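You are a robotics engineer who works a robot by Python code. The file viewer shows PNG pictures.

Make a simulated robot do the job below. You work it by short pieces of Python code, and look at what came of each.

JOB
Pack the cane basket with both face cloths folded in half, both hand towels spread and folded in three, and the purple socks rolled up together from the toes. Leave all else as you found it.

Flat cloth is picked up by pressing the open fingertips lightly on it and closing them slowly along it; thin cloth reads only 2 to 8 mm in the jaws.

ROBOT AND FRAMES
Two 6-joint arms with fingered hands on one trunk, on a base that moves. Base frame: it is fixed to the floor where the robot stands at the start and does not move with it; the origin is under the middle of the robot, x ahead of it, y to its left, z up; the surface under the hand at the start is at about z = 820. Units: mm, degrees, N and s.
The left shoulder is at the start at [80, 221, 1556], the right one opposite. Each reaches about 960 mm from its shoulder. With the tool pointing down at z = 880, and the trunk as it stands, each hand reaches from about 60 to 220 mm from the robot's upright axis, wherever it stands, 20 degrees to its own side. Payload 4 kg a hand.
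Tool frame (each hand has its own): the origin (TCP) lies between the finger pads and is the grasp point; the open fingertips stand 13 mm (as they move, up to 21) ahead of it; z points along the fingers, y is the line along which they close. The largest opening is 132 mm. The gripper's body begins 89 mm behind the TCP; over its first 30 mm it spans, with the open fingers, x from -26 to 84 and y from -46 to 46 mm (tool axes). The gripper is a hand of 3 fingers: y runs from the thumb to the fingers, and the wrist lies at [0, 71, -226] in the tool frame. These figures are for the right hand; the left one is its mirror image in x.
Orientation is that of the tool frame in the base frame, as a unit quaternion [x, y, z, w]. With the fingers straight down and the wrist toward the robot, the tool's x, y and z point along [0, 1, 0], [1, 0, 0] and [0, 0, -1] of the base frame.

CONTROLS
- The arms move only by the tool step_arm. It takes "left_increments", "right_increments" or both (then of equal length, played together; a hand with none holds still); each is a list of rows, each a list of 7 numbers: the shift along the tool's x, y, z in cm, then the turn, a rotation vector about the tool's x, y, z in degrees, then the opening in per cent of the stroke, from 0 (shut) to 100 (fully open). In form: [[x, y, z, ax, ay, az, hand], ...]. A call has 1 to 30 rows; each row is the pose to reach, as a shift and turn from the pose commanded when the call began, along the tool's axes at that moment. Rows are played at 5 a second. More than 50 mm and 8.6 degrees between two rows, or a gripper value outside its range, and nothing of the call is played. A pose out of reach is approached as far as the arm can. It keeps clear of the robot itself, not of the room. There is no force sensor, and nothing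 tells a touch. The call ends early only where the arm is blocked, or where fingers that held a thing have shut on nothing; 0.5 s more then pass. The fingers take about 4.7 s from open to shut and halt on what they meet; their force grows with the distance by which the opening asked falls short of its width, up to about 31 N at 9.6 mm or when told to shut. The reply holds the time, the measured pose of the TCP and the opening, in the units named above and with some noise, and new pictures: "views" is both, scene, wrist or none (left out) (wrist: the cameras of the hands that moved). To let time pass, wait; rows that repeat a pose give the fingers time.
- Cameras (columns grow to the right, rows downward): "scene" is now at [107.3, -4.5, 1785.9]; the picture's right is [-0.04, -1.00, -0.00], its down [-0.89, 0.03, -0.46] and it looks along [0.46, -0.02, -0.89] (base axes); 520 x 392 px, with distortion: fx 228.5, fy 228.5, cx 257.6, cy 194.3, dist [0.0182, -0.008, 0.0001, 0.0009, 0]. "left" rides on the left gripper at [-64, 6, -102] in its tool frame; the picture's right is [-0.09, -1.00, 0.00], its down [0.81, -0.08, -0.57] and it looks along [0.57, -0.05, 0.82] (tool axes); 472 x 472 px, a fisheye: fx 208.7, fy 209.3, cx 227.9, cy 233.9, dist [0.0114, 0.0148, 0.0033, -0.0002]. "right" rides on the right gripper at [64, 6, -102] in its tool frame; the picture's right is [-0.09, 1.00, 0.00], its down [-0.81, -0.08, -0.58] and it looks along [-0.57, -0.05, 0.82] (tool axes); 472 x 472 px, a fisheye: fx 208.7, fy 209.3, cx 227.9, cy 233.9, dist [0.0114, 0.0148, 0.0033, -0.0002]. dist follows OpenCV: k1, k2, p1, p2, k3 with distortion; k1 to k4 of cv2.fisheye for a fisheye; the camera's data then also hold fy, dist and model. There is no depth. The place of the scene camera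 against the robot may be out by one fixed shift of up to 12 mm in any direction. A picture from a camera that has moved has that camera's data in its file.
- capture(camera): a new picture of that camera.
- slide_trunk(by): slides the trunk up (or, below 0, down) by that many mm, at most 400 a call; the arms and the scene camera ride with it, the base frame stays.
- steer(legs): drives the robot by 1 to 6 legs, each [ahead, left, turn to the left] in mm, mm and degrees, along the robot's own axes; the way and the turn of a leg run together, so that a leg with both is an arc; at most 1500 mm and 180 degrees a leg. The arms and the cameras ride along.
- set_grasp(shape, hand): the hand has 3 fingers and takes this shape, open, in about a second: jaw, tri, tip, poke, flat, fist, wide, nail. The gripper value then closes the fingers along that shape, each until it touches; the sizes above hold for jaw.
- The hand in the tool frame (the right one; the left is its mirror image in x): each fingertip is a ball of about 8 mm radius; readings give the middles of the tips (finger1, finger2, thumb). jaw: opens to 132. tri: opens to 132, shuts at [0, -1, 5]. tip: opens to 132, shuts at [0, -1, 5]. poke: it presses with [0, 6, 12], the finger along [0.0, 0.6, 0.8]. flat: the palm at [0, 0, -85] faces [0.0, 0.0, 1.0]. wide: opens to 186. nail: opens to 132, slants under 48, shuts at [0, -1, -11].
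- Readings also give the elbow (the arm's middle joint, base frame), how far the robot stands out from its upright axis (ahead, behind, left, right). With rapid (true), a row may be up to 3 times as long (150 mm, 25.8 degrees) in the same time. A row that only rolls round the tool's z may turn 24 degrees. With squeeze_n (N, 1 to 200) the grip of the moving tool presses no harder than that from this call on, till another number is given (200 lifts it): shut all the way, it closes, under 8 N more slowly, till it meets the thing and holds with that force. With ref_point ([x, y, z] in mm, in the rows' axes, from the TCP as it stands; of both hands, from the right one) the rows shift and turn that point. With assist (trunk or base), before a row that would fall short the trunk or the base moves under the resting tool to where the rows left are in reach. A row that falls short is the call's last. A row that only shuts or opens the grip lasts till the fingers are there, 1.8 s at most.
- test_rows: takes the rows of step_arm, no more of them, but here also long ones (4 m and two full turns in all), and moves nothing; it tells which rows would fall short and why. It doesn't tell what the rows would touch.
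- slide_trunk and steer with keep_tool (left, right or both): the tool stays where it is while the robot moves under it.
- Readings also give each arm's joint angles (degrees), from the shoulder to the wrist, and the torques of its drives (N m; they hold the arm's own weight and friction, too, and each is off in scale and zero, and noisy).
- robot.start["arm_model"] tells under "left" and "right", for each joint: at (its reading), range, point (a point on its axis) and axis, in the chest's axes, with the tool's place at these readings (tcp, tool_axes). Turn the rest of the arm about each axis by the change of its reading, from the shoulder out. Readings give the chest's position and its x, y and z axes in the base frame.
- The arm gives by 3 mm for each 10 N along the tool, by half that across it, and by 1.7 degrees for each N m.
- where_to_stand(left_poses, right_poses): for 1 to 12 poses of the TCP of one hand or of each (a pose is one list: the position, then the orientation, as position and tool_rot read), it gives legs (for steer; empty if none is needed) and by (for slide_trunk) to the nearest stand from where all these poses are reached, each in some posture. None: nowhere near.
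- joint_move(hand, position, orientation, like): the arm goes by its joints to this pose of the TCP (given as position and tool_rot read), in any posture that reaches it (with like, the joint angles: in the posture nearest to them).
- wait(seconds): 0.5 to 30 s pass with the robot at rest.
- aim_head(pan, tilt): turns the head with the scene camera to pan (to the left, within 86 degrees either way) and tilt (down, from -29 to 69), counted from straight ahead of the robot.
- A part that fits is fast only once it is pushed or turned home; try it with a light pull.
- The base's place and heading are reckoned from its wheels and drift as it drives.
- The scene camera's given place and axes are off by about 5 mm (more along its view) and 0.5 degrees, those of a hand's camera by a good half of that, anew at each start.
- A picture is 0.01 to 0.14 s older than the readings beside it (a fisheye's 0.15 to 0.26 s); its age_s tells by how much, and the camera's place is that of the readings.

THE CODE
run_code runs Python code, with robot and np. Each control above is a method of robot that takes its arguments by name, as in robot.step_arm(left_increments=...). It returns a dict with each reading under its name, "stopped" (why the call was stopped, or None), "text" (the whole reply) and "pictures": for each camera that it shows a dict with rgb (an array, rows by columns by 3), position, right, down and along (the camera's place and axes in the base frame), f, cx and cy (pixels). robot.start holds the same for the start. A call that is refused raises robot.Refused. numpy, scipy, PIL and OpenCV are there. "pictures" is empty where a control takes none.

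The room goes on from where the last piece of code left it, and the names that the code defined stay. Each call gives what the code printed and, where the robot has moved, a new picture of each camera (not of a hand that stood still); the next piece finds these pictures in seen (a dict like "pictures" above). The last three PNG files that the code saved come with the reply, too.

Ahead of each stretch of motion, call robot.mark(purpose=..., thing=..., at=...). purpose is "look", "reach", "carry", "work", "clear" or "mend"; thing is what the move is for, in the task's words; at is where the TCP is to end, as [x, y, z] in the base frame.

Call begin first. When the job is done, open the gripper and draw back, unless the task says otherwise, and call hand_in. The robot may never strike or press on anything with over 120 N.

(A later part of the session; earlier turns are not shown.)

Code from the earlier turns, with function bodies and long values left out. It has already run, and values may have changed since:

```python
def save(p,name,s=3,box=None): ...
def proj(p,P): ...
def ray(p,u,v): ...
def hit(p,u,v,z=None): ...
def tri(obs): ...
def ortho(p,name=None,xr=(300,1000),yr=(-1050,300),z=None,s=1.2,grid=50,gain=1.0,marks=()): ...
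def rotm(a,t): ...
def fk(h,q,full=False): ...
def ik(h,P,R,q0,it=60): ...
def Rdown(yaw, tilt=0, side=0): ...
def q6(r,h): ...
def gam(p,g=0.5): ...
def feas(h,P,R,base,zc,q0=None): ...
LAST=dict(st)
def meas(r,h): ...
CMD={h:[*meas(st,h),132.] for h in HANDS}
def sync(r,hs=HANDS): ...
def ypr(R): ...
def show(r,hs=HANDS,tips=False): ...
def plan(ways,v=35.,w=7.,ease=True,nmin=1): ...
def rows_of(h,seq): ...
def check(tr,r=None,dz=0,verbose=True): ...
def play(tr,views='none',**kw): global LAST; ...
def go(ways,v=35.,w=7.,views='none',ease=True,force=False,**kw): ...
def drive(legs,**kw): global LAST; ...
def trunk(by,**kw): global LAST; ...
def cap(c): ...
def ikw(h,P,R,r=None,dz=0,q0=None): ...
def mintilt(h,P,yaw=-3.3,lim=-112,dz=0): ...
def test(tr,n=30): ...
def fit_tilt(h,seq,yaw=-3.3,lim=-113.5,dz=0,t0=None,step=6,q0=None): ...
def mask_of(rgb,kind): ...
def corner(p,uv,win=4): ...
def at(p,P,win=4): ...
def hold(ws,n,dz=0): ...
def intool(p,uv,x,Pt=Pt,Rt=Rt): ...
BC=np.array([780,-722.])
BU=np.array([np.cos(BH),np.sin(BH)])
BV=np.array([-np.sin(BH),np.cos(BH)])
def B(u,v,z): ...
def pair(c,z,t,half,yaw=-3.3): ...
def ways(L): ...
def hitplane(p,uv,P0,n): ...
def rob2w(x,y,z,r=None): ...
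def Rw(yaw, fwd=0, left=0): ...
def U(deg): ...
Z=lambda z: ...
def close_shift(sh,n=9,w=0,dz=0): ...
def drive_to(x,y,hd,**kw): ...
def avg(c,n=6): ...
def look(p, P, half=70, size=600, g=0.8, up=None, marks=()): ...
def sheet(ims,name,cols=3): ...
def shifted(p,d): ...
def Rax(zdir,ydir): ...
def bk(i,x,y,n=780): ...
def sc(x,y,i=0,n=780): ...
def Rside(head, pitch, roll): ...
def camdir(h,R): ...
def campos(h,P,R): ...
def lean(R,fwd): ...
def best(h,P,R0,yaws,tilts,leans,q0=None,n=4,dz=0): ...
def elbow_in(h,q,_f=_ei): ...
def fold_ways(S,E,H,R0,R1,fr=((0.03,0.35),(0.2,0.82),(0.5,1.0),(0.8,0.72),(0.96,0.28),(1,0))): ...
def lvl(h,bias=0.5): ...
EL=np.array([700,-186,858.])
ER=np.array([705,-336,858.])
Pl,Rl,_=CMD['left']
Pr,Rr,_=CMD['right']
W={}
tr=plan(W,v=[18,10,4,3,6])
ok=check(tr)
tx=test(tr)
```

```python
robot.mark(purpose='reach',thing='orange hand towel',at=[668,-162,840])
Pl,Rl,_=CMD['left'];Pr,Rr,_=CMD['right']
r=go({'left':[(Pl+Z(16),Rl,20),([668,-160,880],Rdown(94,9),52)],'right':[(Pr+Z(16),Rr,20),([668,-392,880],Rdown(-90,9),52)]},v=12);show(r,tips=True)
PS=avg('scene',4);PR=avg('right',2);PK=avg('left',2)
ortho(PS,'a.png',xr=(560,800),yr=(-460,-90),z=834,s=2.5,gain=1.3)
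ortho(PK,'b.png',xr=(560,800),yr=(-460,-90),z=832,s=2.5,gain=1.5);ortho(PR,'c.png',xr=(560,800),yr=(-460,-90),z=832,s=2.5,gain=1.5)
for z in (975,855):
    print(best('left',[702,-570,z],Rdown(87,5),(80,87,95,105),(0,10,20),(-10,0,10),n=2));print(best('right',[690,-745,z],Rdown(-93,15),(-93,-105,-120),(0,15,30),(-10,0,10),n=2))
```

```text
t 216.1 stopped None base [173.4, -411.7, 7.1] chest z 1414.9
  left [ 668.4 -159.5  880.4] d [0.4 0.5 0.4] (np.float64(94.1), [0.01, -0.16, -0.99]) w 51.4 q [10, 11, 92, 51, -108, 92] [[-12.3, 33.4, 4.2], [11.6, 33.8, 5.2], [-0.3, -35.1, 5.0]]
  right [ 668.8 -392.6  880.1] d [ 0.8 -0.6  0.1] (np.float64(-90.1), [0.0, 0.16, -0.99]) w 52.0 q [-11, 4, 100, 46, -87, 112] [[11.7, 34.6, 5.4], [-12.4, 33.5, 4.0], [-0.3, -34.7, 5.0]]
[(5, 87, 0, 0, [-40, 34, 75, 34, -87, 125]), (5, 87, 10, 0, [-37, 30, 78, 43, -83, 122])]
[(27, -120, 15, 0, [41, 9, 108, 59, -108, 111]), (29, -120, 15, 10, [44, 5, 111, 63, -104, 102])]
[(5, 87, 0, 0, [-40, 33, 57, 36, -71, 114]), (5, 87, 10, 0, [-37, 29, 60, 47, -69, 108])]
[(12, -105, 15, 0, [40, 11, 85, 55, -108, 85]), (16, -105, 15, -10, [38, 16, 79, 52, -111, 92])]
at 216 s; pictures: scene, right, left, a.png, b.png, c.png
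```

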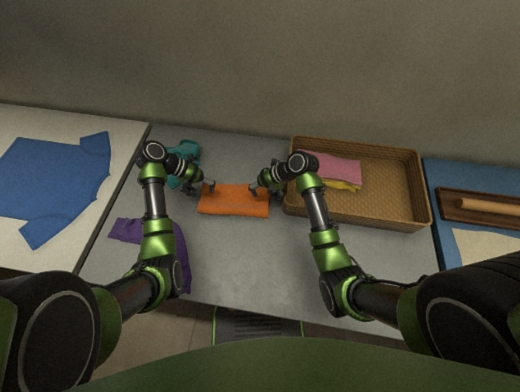

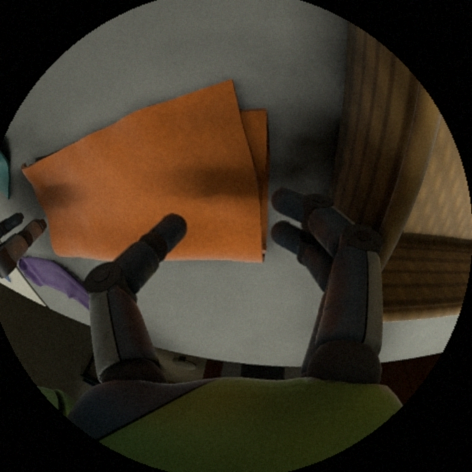

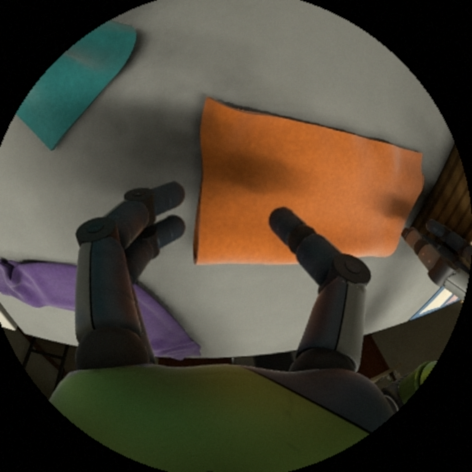

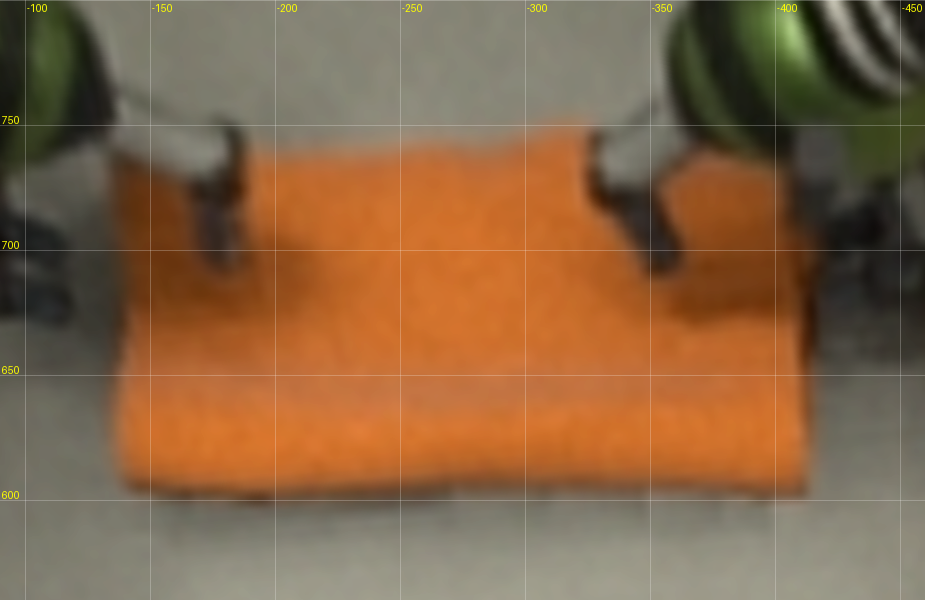

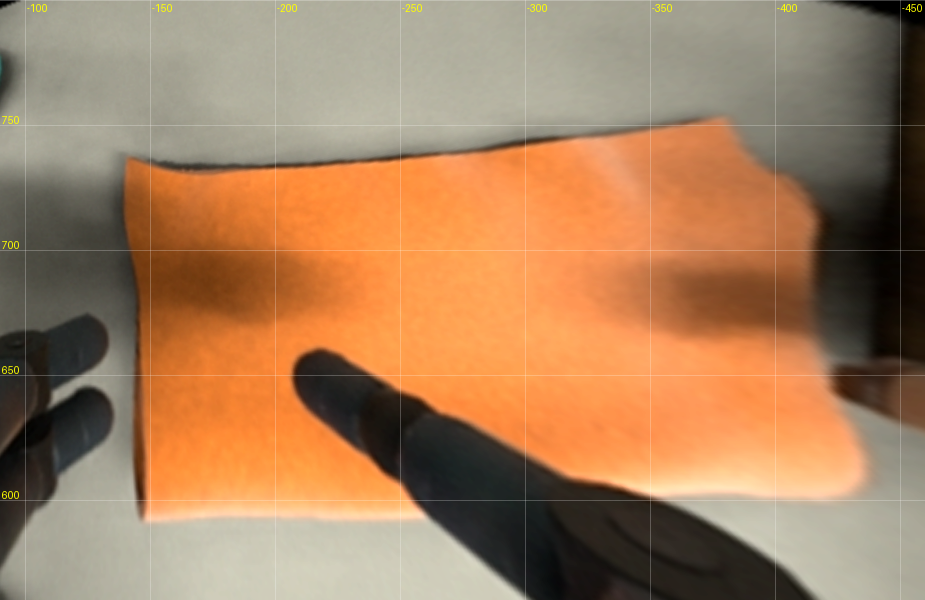

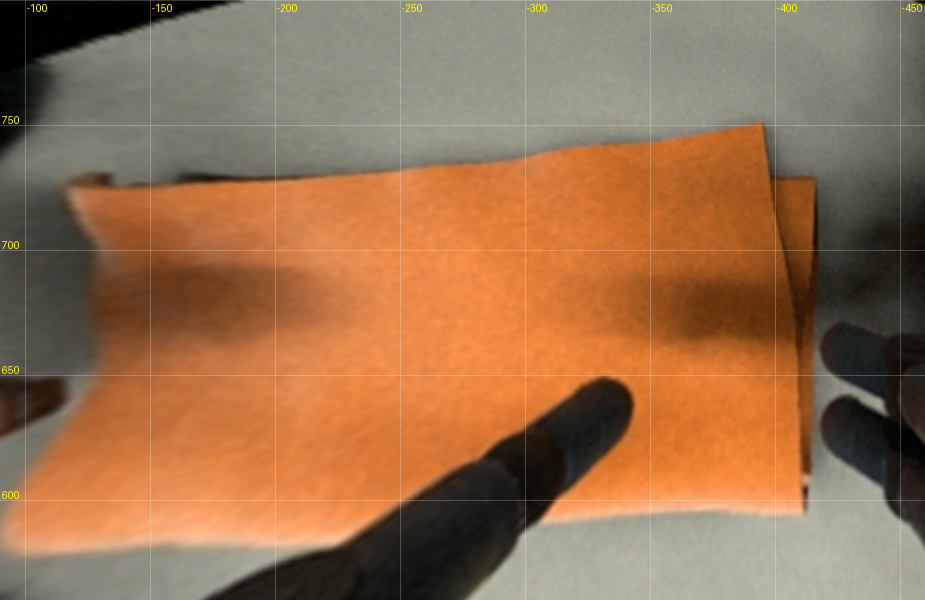

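```python
Pt,Rt=meas(LAST,'right')
print('finger mid',intool(PR,(360,239),22,Pt,Rt),'outer',intool(PR,(380,241),20,Pt,Rt),'thumb mid',intool(PR,(104,278),11,Pt,Rt))
print('wall foot',[hit(PR,*uv,z=820).round() for uv in [(348,60),(345,120),(337,190)]])
print('rim',[hit(PR,*uv,z=900).round() for uv in [(412,100),(412,170),(400,230)]])
save(gam(PR,0.55),'a.png',2)
```

```text
finger mid [ 22.   48.7 -50.6] outer [ 20.   58.9 -50.5] thumb mid [ 11.  -51.1 -50.7]
wall foot [array([ 768., -476.,  820.]), array([ 723., -475.,  820.]), array([ 665., -475.,  820.])]
rim [array([ 740., -474.,  900.]), array([ 711., -480.,  900.]), array([ 680., -484.,  900.])]
at 216 s; pictures: a.png
```

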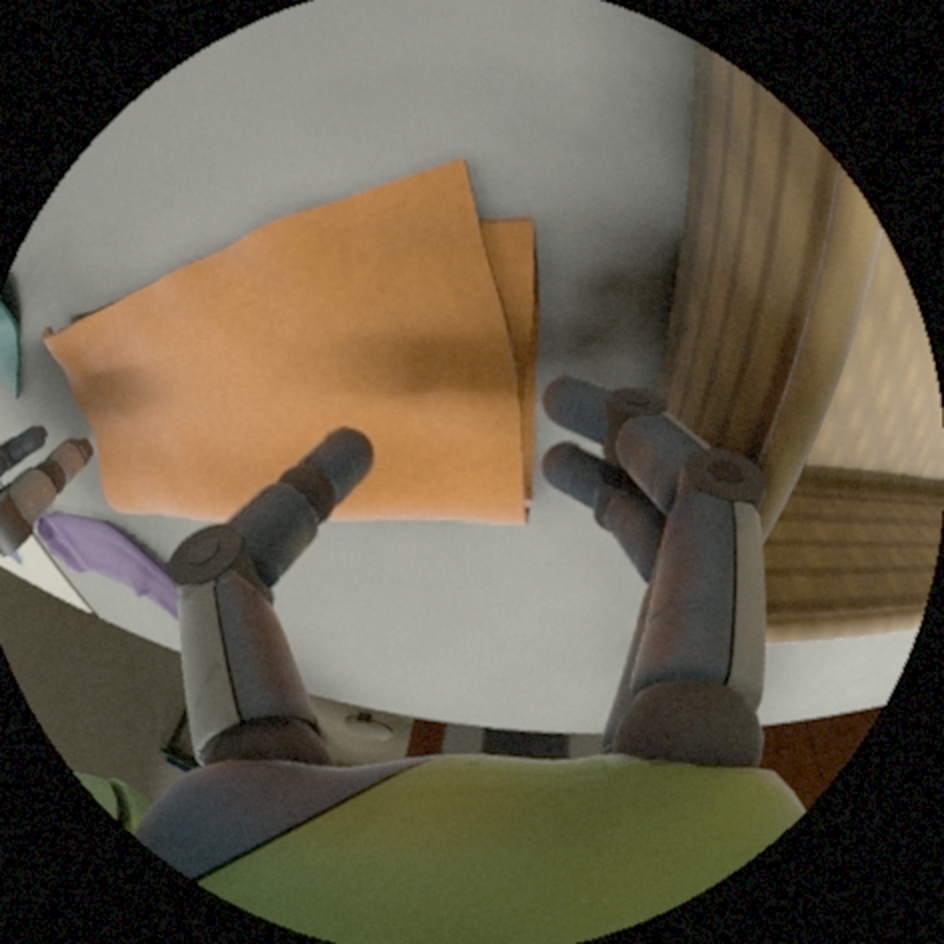

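```python
def tip_pose(T,yaw,t,w):
    R=Rdown(yaw,t);return np.array(T,float)-R@np.array([0,-(w/2+9),4.8]),R,w
TLh=np.array([665,-201,837.]);TRh=np.array([666,-358,837.])
robot.mark(purpose='reach',thing='orange hand towel',at=[665,-167,836])
W={h:[tip_pose(T+Z(12),y,9.5,52),tip_pose(T,y,9.5,52)] for h,T,y in (('left',TLh,92),('right',TRh,-90))}
r=go(W,v=[12,4]);show(r,tips=True)
tr={}
for h,T,y in (('left',TLh,92),('right',TRh,-90)):
    s=[]
    for w in np.linspace(52,0,14)[1:]:
        we=max(w,18);P,R,_=tip_pose(T,y,9.5+7*(52-we)/34,we);s.append((P,R,w))
    tr[h]=s
if check(tr):
    r=play(tr);show(r,tips=True)
    PS=avg('scene',3);PR=avg('right',2);PK=avg('left',2)
    save(np.hstack([gam(PK,0.6)[40:330,90:400],gam(PR,0.6)[40:330,70:380]]),'b.png',2.5);ortho(PS,'a.png',xr=(560,800),yr=(-460,-90),z=834,s=2.5,gain=1.3)
```

```text
t 218.4 stopped None base [173.4, -411.7, 7.1] chest z 1415.1
  left [ 663.8 -164.8  839.3] d [0.  0.9 3.3] (np.float64(91.9), [0.01, -0.16, -0.99]) w 51.7 q [9, 11, 85, 50, -104, 85] [[-11.6, 33.2, 5.0], [11.5, 33.8, 5.5], [-0.3, -35.1, 5.0]]
  right [ 666.5 -394.5  839.8] d [ 0.5 -1.2  3.8] (np.float64(-90.2), [0.0, 0.16, -0.99]) w 51.1 q [-10, 3, 94, 47, -82, 108] [[12.1, 33.0, 5.0], [-12.4, 33.5, 4.0], [0.7, -35.9, 5.0]]
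left rows 13 maxerr 0 at 0 qmin [9, 11, 81, 50, -104, 84] qmax [10, 12, 83, 56, -104, 85] maxdq 2.0
right rows 13 maxerr 0 at 0 qmin [-10, 4, 91, 48, -81, 103] qmax [-9, 4, 92, 55, -79, 106] maxdq 2.0
t 221.8 stopped None base [173.4, -411.7, 7.1] chest z 1415.0
  left [ 664.3 -181.9  837.6] d [-0.1  0.5  1.1] (np.float64(91.9), [0.01, -0.28, -0.96]) w 14.6 q [10, 11, 82, 56, -104, 84] [[-11.8, 9.9, 3.1], [12.5, 10.1, 3.0], [0.4, -8.9, 1.3]]
  right [ 666.2 -378.1  836.8] d [ 0.2 -1.5  0.3] (np.float64(-90.1), [-0.0, 0.28, -0.96]) w 17.3 q [-9, 3, 92, 54, -79, 104] [[11.5, 12.1, 2.8], [-12.2, 13.0, 3.0], [0.0, -9.6, 0.1]]
at 222 s; pictures: scene, right, left, b.png, a.png
```

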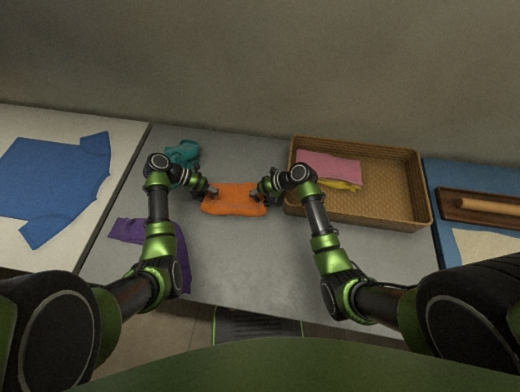

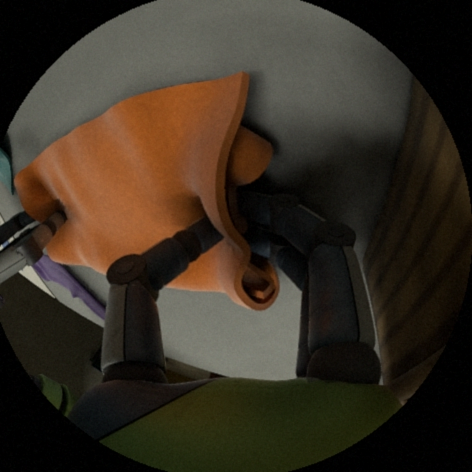

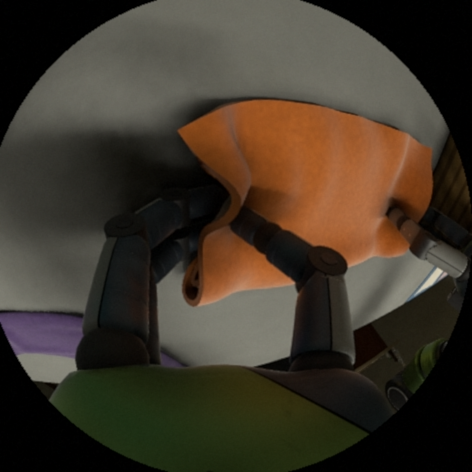

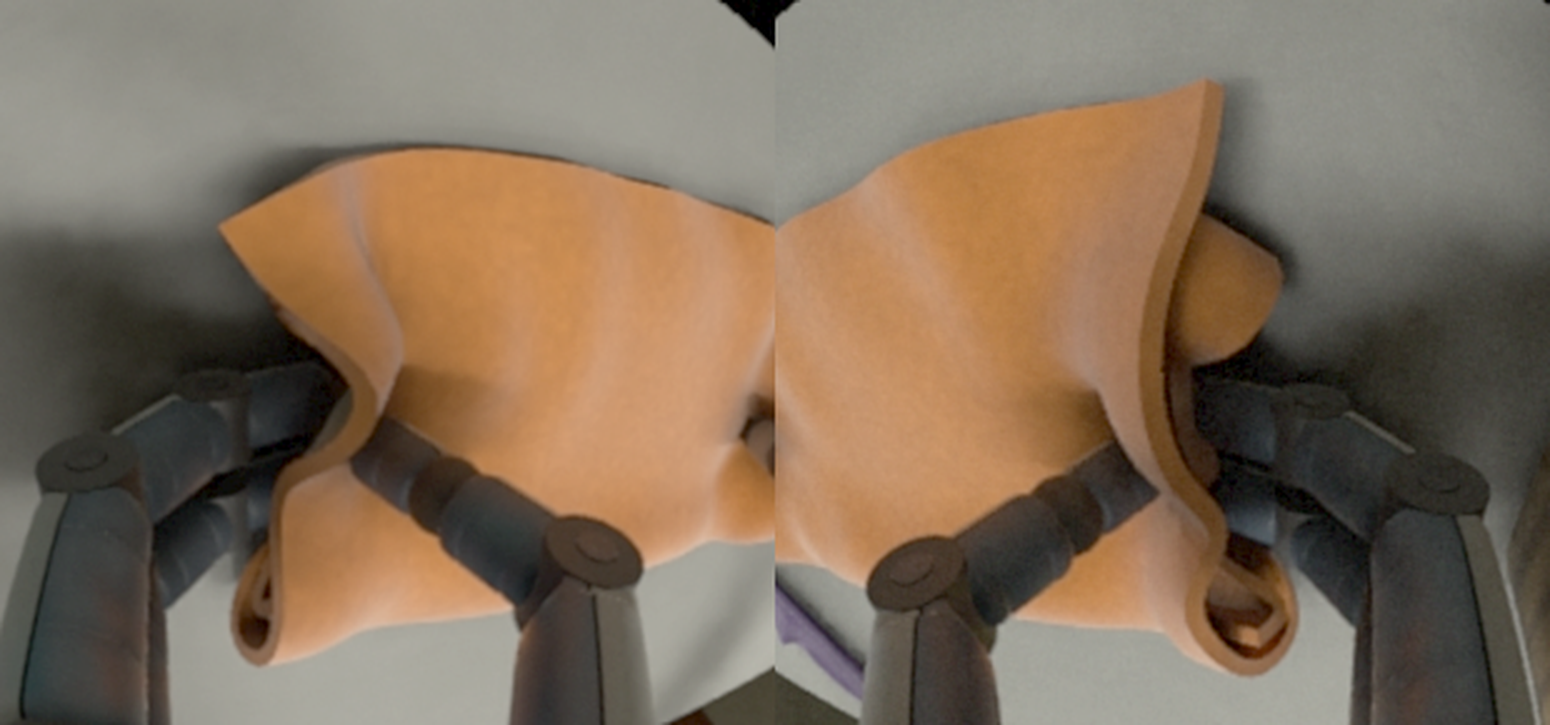

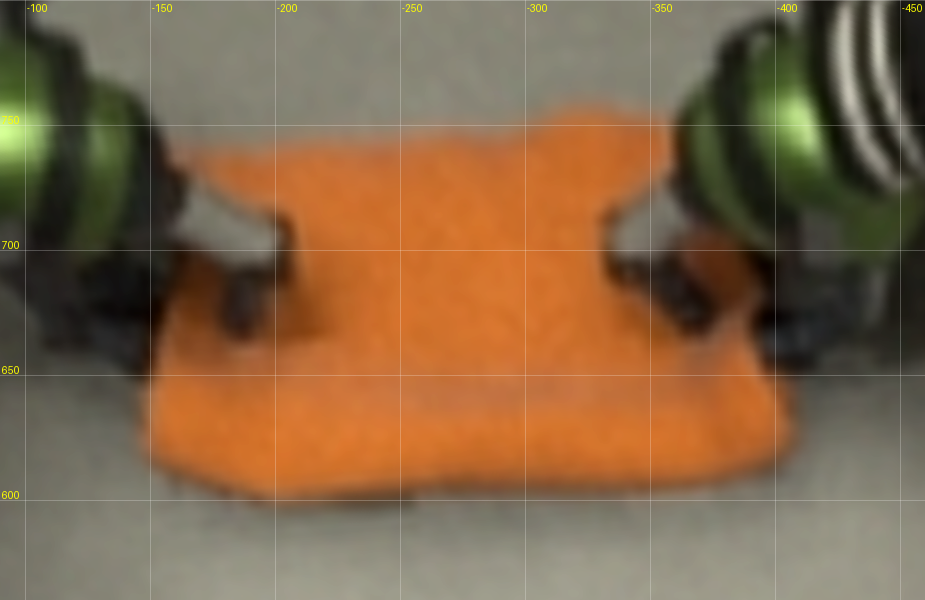

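```python
print({h:(np.round(CMD[h][0],1),CMD[h][2]) for h in CMD})
ps=cap('scene'); save(ps['rgb'],'s.png') if False else None
print(ps.keys())
```

```text
{'left': (array([ 664.4, -182.4,  836.5]), np.float64(0.0)), 'right': (array([ 666. , -376.6,  836.5]), np.float64(0.0))}
dict_keys(['position', 'right', 'down', 'along', 'f', 'cx', 'cy', 'fy', 'dist', 'model', 'age_s', 'rgb'])
at 222 s; pictures: none, as the robot has not moved
```

```python
ps=avg('scene',4)
ortho(ps,'o.png',xr=(400,1000),yr=(-1000,200),z=825,s=1.1)
```

```text
at 222 s; pictures: o.png
```

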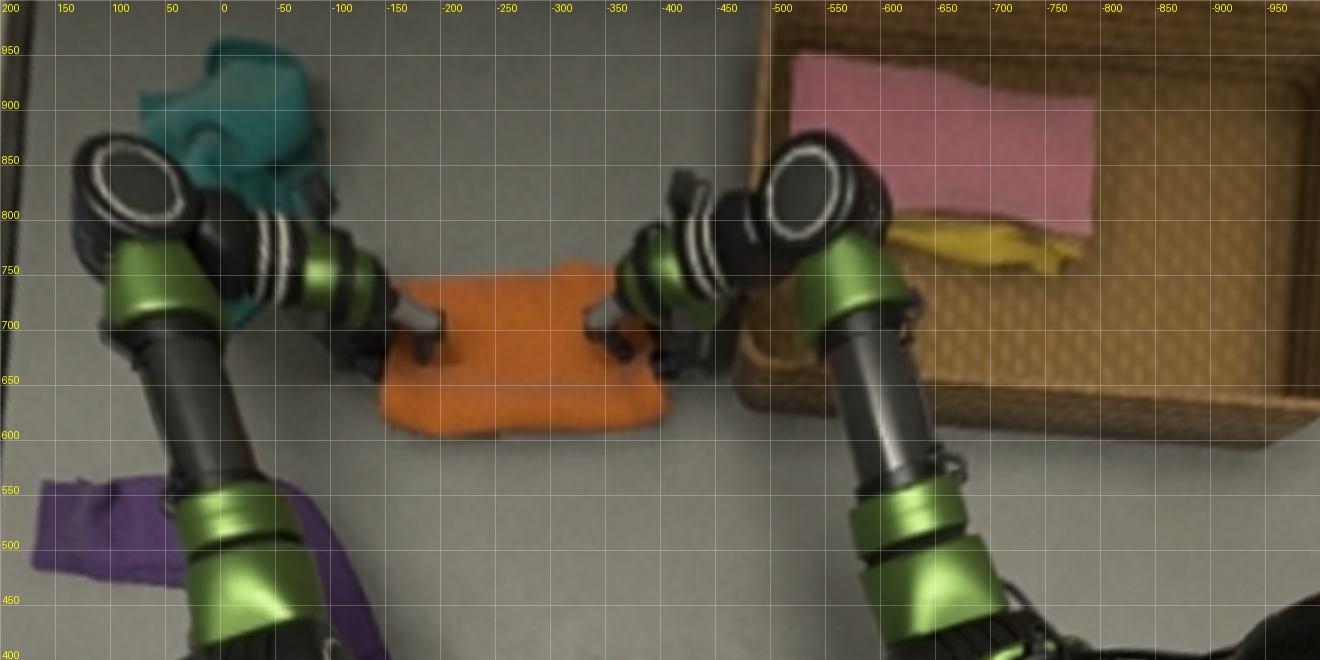

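```python
show(LAST,tips=True)
for z in (960,850):
    for y in (-600,-680,-755):
        print('R',y,z,best('right',np.array([690,y,z]),Rdown(-93.7,16.5),range(-125,-85,5),(0,8,16,24,32),(-10,0,10,20),n=2))
    for y in (-400,-565):
        print('L',y,z,best('left',np.array([702,y,z]),Rdown(86.3,8),range(70,110,5),(0,8,16),(-10,0,10,20),n=2))
print(BC,BU,BV)
```

```text
t 221.8 stopped None base [173.4, -411.7, 7.1] chest z 1415.0
  left [ 664.3 -181.9  837.6] d [-0.1  0.5  1.1] (np.float64(91.9), [0.01, -0.28, -0.96]) w 14.6 q [10, 11, 82, 56, -104, 84] [[-11.8, 9.9, 3.1], [12.5, 10.1, 3.0], [0.4, -8.9, 1.3]]
  right [ 666.2 -378.1  836.8] d [ 0.2 -1.5  0.3] (np.float64(-90.1), [-0.0, 0.28, -0.96]) w 17.3 q [-9, 3, 92, 54, -79, 104] [[11.5, 12.1, 2.8], [-12.2, 13.0, 3.0], [0.0, -9.6, 0.1]]
R -600 960 [(1, -95, 16, 0, [22, 8, 107, 61, -112, 106]), (6, -100, 16, 0, [22, 6, 109, 60, -108, 109])]
R -680 960 [(11, -105, 16, 0, [33, 9, 106, 61, -112, 105]), (12, -100, 16, 10, [35, 6, 108, 64, -112, 94])]
R -755 960 [(19, -110, 16, 10, [44, 8, 104, 65, -111, 94]), (20, -110, 8, 10, [41, 8, 108, 57, -110, 96])]
L -400 960 [(1, 85, 8, 0, [-20, 21, 91, 48, -99, 112]), (4, 90, 8, 0, [-21, 20, 93, 46, -96, 116])]
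L -565 960 [(1, 85, 8, 0, [-37, 31, 76, 43, -84, 119]), (4, 90, 8, 0, [-37, 29, 78, 40, -81, 124])]
R -600 850 [(1, -95, 16, 0, [22, 5, 91, 57, -102, 90]), (4, -90, 16, 0, [22, 7, 89, 56, -106, 87])]
R -680 850 [(1, -95, 16, 0, [32, 10, 86, 56, -110, 83]), (6, -100, 16, 0, [33, 8, 88, 56, -106, 86])]
R -755 850 [(6, -100, 16, 0, [41, 14, 80, 55, -112, 80]), (11, -105, 16, 0, [41, 12, 83, 56, -109, 83])]
L -400 850 [(1, 85, 8, 0, [-20, 19, 76, 47, -87, 99]), (4, 90, 8, 0, [-21, 17, 78, 47, -84, 103])]
L -565 850 [(1, 85, 8, 0, [-37, 30, 58, 46, -71, 106]), (4, 90, 8, 0, [-37, 29, 61, 44, -67, 111])]
[ 780. -722.] [ 0.99791562 -0.06453231] [0.06453231 0.99791562]
at 222 s; pictures: none, as the robot has not moved
```

```python
robot.mark(purpose='carry',thing='orange hand towel',at=[675,-400,975])
PL,RL,_=CMD['left'];PR,RR,_=CMD['right']
r=go({'left':[(PL+[0,1,40],RL),([672,-190,930],Rdown(90,16.5)),([678,-205,978],Rdown(89,16.5))],
      'right':[(PR+[0,-1,40],RR),([671,-388,930],Rdown(-91,16.5)),([675,-404,978],Rdown(-92,16.5))]},v=[14,24,24])
show(r)
ps=cap('scene');pl=cap('left');pr=cap('right')
ims=[look(ps,[675,-305,950],half=220)[0],look(pl,[675,-305,950],half=170,g=0.7)[0],look(pr,[675,-305,950],half=170,g=0.7)[0]]
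sheet(ims,'a.png')
```

```text
t 224.2 stopped None base [173.4, -411.7, 7.1] chest z 1414.9
  left [ 677.8 -204.8  978.1] d [-0.2  0.2  0.1] (np.float64(88.9), [-0.01, -0.28, -0.96]) w 13.0 q [7, 16, 99, 63, -115, 104] 
  right [ 675.2 -404.9  977.4] d [ 0.2 -0.9 -0.6] (np.float64(-91.9), [0.01, 0.28, -0.96]) w 16.6 q [-5, 6, 112, 54, -95, 121]
at 224 s; pictures: scene, right, left, a.png
```

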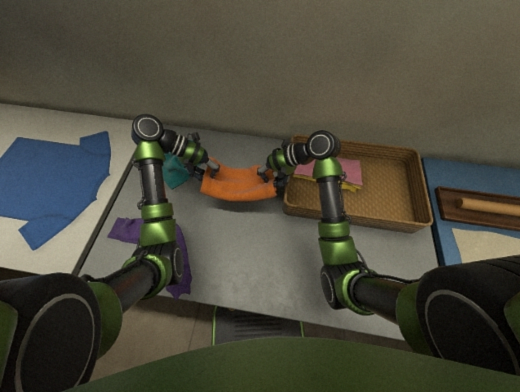

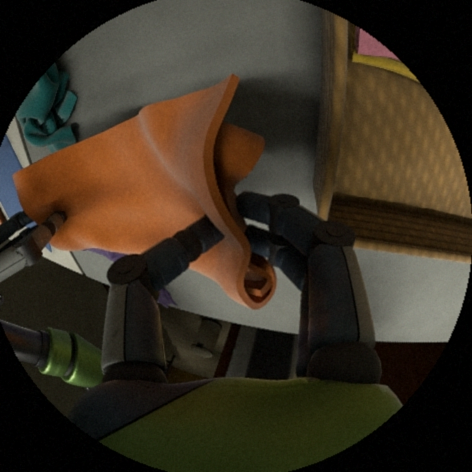

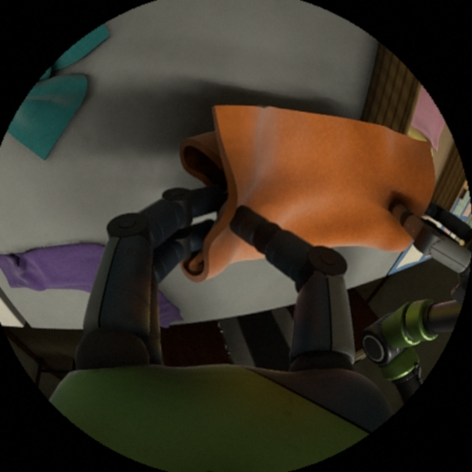

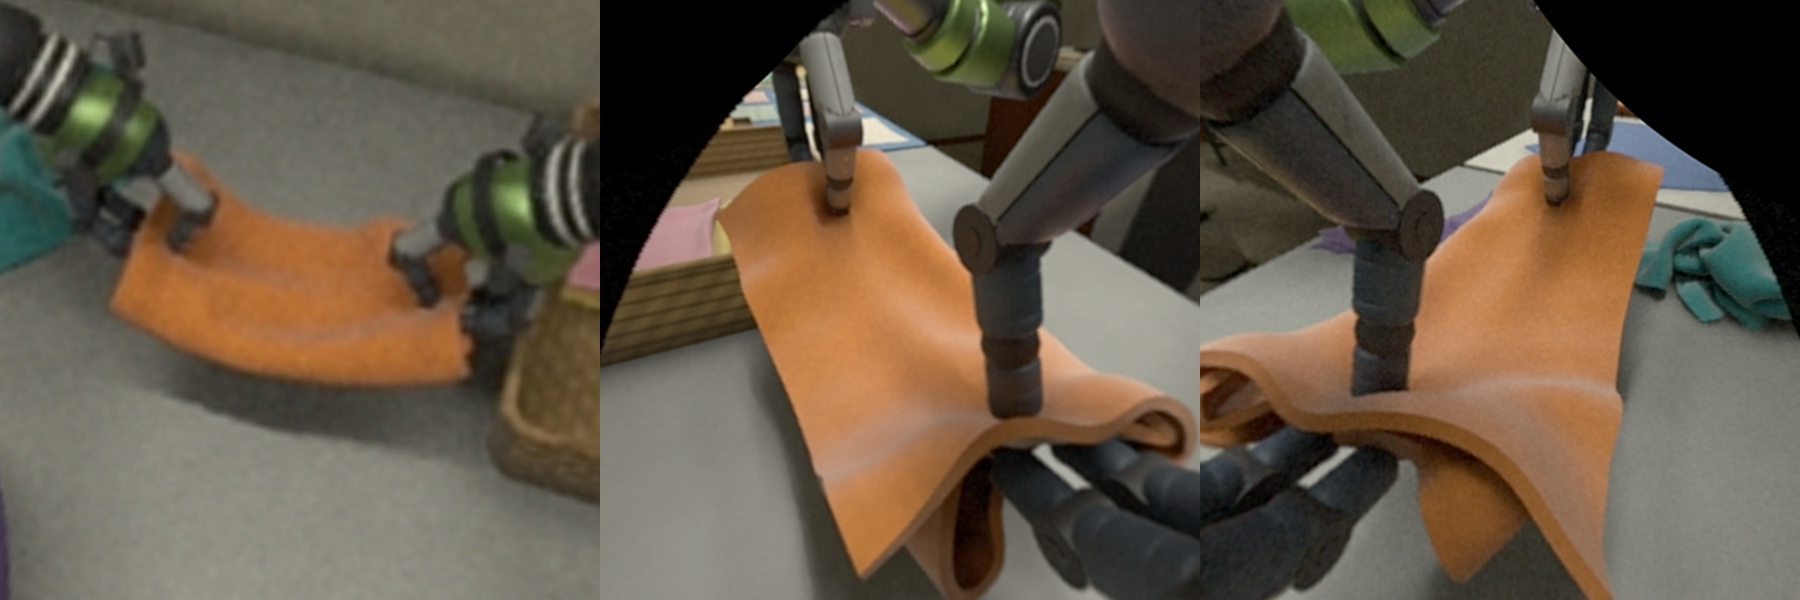

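```python
pl=avg('left',3);pr=avg('right',3);ps=avg('scene',3)
print(tri([(pr,14,174),(pl,216,106)]),tri([(pr,233,75),(pl,433,141)]))
for z in (900,920,940,960):
    print(z,'R far fold',np.round(hit(pr,263,143,z)),'L far fold',np.round(hit(pl,183,152,z)),'R near',np.round(hit(pr,258,306,z)),'L near',np.round(hit(pl,195,280,z)))
save(gam(pl,0.7),'l.png',2.2);save(gam(pr,0.7),'r.png',2.2);save(gam(ps,0.8),'s.png',7,box=(170,120,380,240))
```

```text
(array([ 740.59198602, -189.49044178,  995.74518446]), [2.0, 2.0]) (array([ 755.90368303, -416.23556876,  975.49982126]), [2.6, 2.6])
900 R far fold [ 706. -416.  900.] L far fold [ 703. -186.  900.] R near [ 487. -403.  900.] L near [ 548. -194.  900.]
920 R far fold [ 710. -419.  920.] L far fold [ 707. -185.  920.] R near [ 516. -407.  920.] L near [ 571. -192.  920.]
940 R far fold [ 714. -422.  940.] L far fold [ 712. -183.  940.] R near [ 545. -412.  940.] L near [ 593. -189.  940.]
960 R far fold [ 717. -425.  960.] L far fold [ 717. -181.  960.] R near [ 574. -416.  960.] L near [ 616. -186.  960.]
at 224 s; pictures: l.png, r.png, s.png
```

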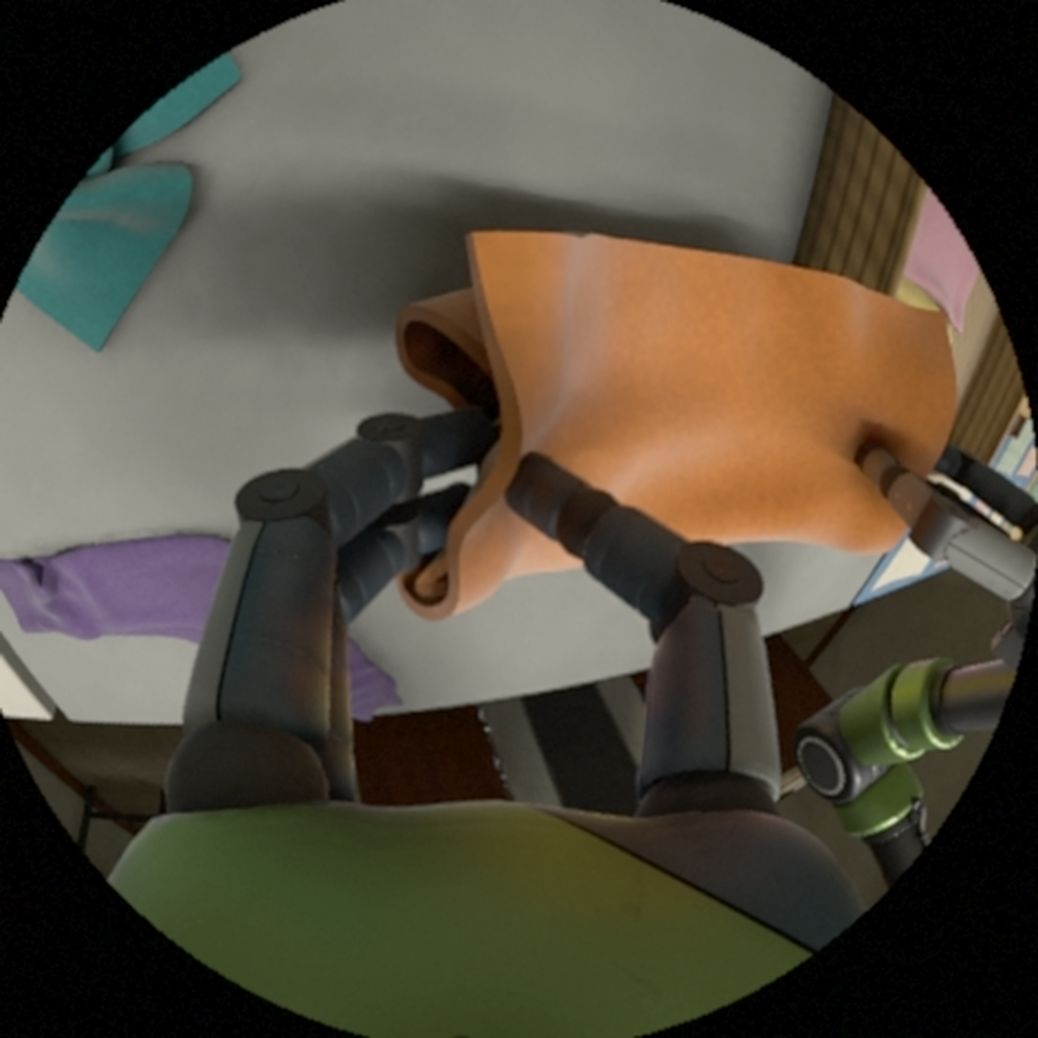

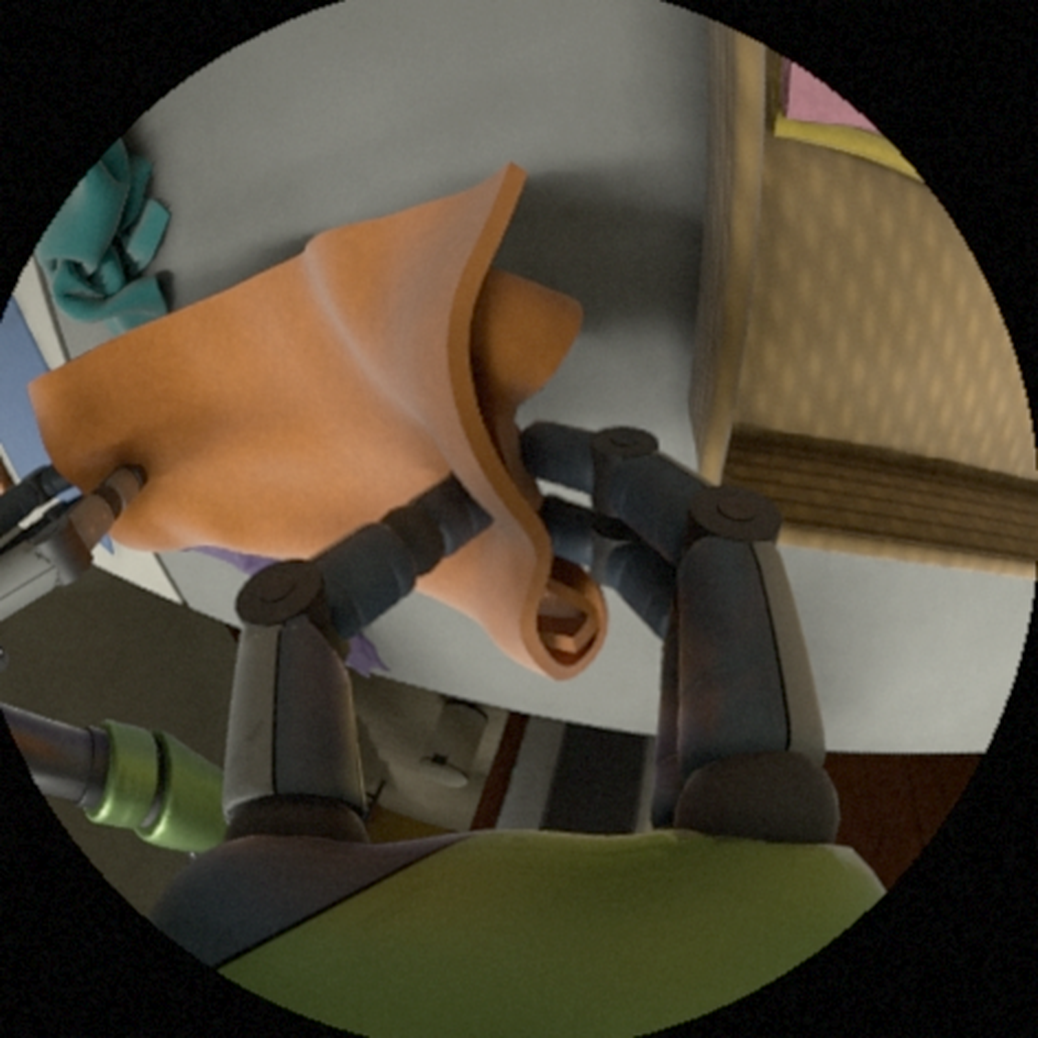

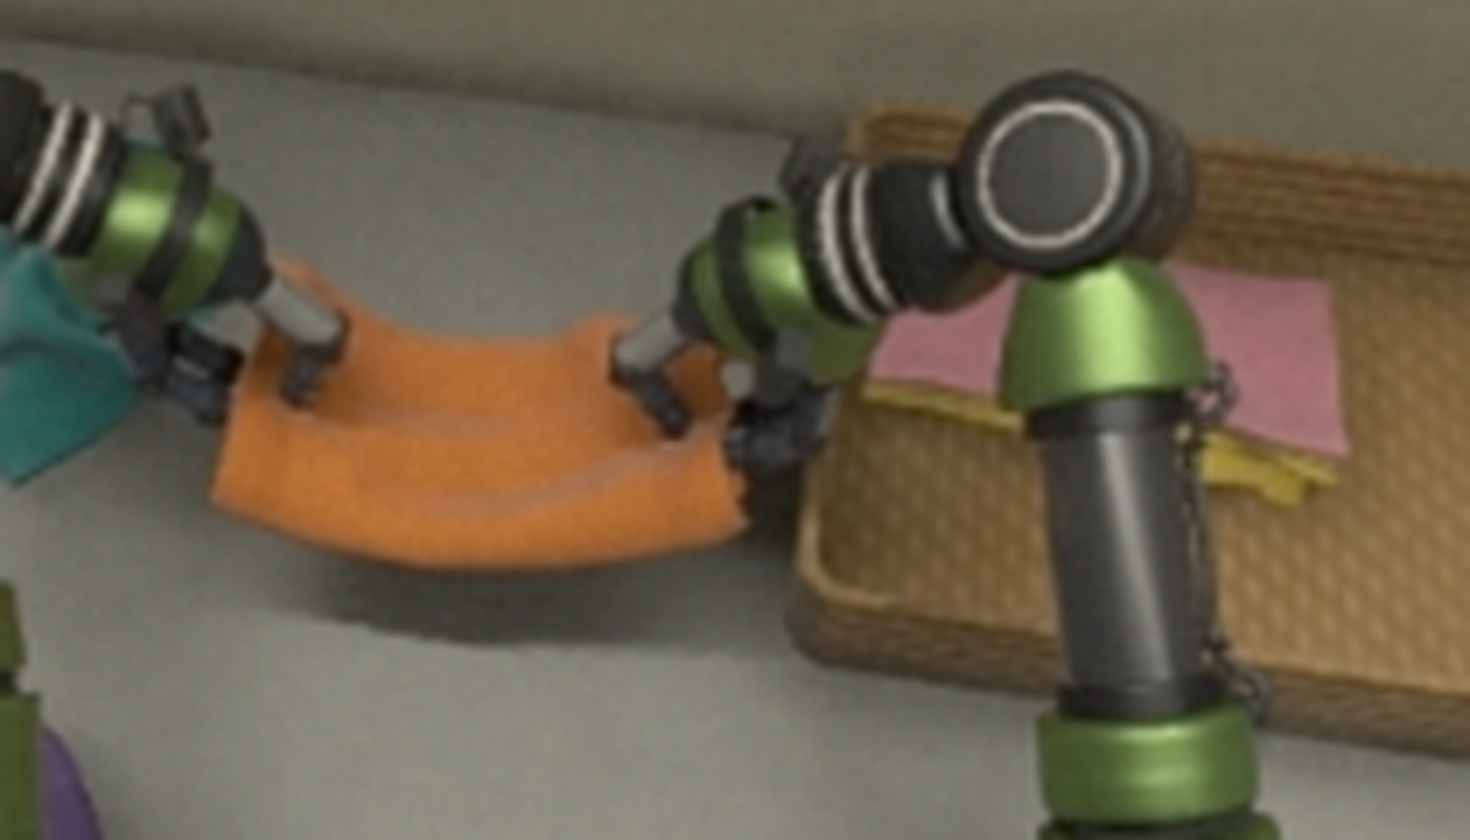

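```python
ways={'left':[([695,-300,992],Rdown(88,14)),([712,-450,992],Rdown(87,10)),([720,-555,965],Rdown(86,8)),([719,-575,915],Rdown(86,7))],
      'right':[([690,-500,992],Rdown(-94,16)),([702,-650,992],lean(Rdown(-104,15),6)),([707,-754,965],lean(Rdown(-110,14),10)),([706,-774,915],lean(Rdown(-108,14),7))]}
tr=plan(ways,v=[32,36,30,20]);check(tr);print(test(tr))
for z in (880,850):
    print(best('right',np.array([690,-776,z]),Rdown(-93.7,16.5),range(-115,-85,2),(8,12,16,20),(-5,0,5,10),n=3))
```

```text
left rows 16 maxerr 0 at 0 qmin [-37, 16, 64, 42, -114, 105] qmax [5, 33, 99, 62, -76, 119] maxdq 5.0
right rows 16 maxerr 0 at 0 qmin [-3, 7, 93, 55, -111, 88] qmax [44, 12, 113, 63, -96, 120] maxdq 5.0
every row is in reach
left fingertips at the last pose, as now bent (base frame): [[731.0, -567.0, 910.0], [707.0, -564.0, 911.0], [718.0, -584.0, 915.0]]
right fingertips at the last pose, as now bent (base frame): [[715.0, -789.0, 910.0], [692.0, -782.0, 908.0], [708.0, -767.0, 918.0]]
[(11, -103, 12, 5, [43, 12, 89, 55, -112, 81]), (12, -105, 12, 0, [42, 13, 87, 53, -112, 86]), (12, -105, 16, 5, [45, 12, 87, 59, -112, 82])]
[(8, -99, 12, 5, [43, 13, 83, 52, -112, 74]), (9, -103, 16, 0, [43, 15, 79, 55, -111, 80]), (9, -101, 12, 0, [42, 14, 81, 51, -112, 79])]
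at 224 s; pictures: scene
```

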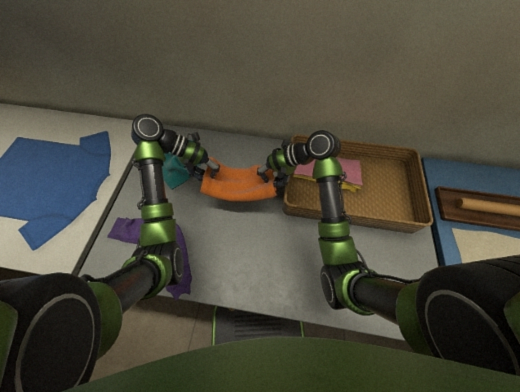

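```python
robot.mark(purpose='carry',thing='orange hand towel',at=[692,-676,848])
r=play(tr);show(r)
ps=cap('scene');pl=cap('left');pr=cap('right')
ims=[look(ps,[712,-675,880],half=220)[0],look(pl,[712,-675,880],half=190,g=0.7)[0],look(pr,[712,-675,880],half=190,g=0.7)[0]]
sheet(ims,'a.png')
```

```text
t 228.7 stopped None base [173.4, -411.7, 7.1] chest z 1414.9
  left [ 718.3 -575.2  915. ] d [-0.7 -0.2  0. ] (np.float64(86.0), [-0.0, -0.13, -0.99]) w 12.6 q [-38, 32, 67, 42, -77, 115] 
  right [ 706.2 -775.1  915.3] d [ 0.2 -1.1  0.3] (np.float64(-106.3), [0.19, 0.23, -0.95]) w 15.0 q [44, 11, 95, 59, -110, 88]
at 229 s; pictures: scene, right, left, a.png
```

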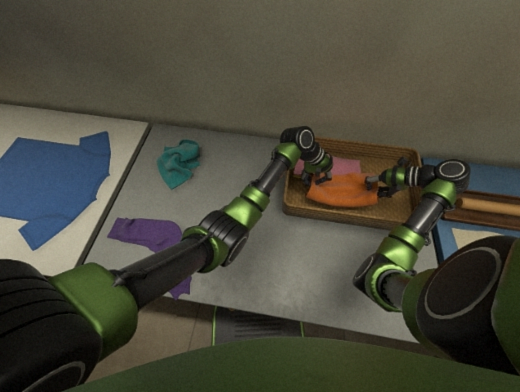

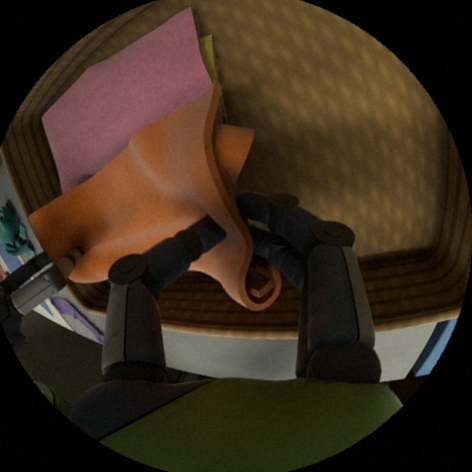

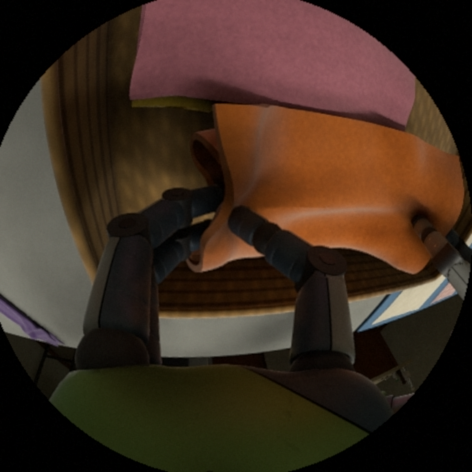

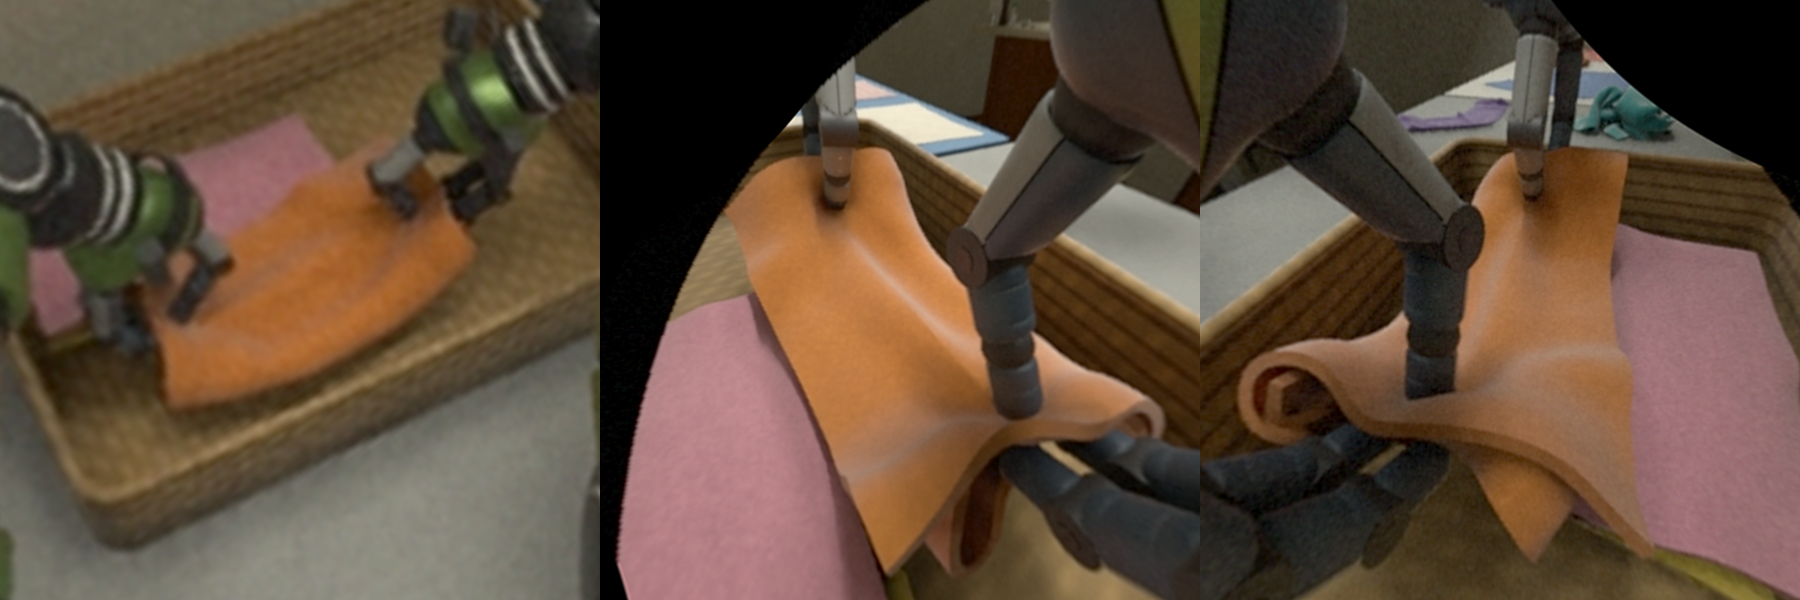

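```python
ways={'left':[([719,-575,888],Rdown(86,8)),([711,-575,864],Rdown(86,10)),([699,-575,845.5],Rdown(86,12))],
      'right':[([706,-774,888],lean(Rdown(-105,14),5)),([698,-773.5,864],lean(Rdown(-103,14),4)),([686,-772,845.5],lean(Rdown(-101,14),3))]}
r=go(ways,v=[16,14,12]);show(r,tips=True)
ps=cap('scene');pl=cap('left');pr=cap('right')
ims=[look(ps,[700,-675,850],half=220)[0],look(pl,[700,-675,850],half=190,g=0.7)[0],look(pr,[700,-675,850],half=190,g=0.7)[0]]
sheet(ims,'a.png')
```

```text
t 230.9 stopped None base [173.5, -411.7, 7.1] chest z 1415.0
  left [ 699.  -574.2  845.9] d [0.  0.8 0.4] (np.float64(86.1), [-0.01, -0.2, -0.98]) w 12.5 q [-37, 28, 60, 49, -68, 105] [[-12.7, 10.4, 4.4], [12.5, 10.1, 3.0], [0.4, -8.9, 1.3]]
  right [ 686.3 -773.1  846.2] d [ 0.3 -1.1  0.7] (np.float64(-100.4), [0.1, 0.24, -0.97]) w 14.8 q [43, 12, 83, 54, -111, 77] [[11.7, 12.1, 4.4], [-12.7, 11.5, 3.9], [-0.7, -8.8, 0.6]]
at 231 s; pictures: scene, right, left, a.png
```

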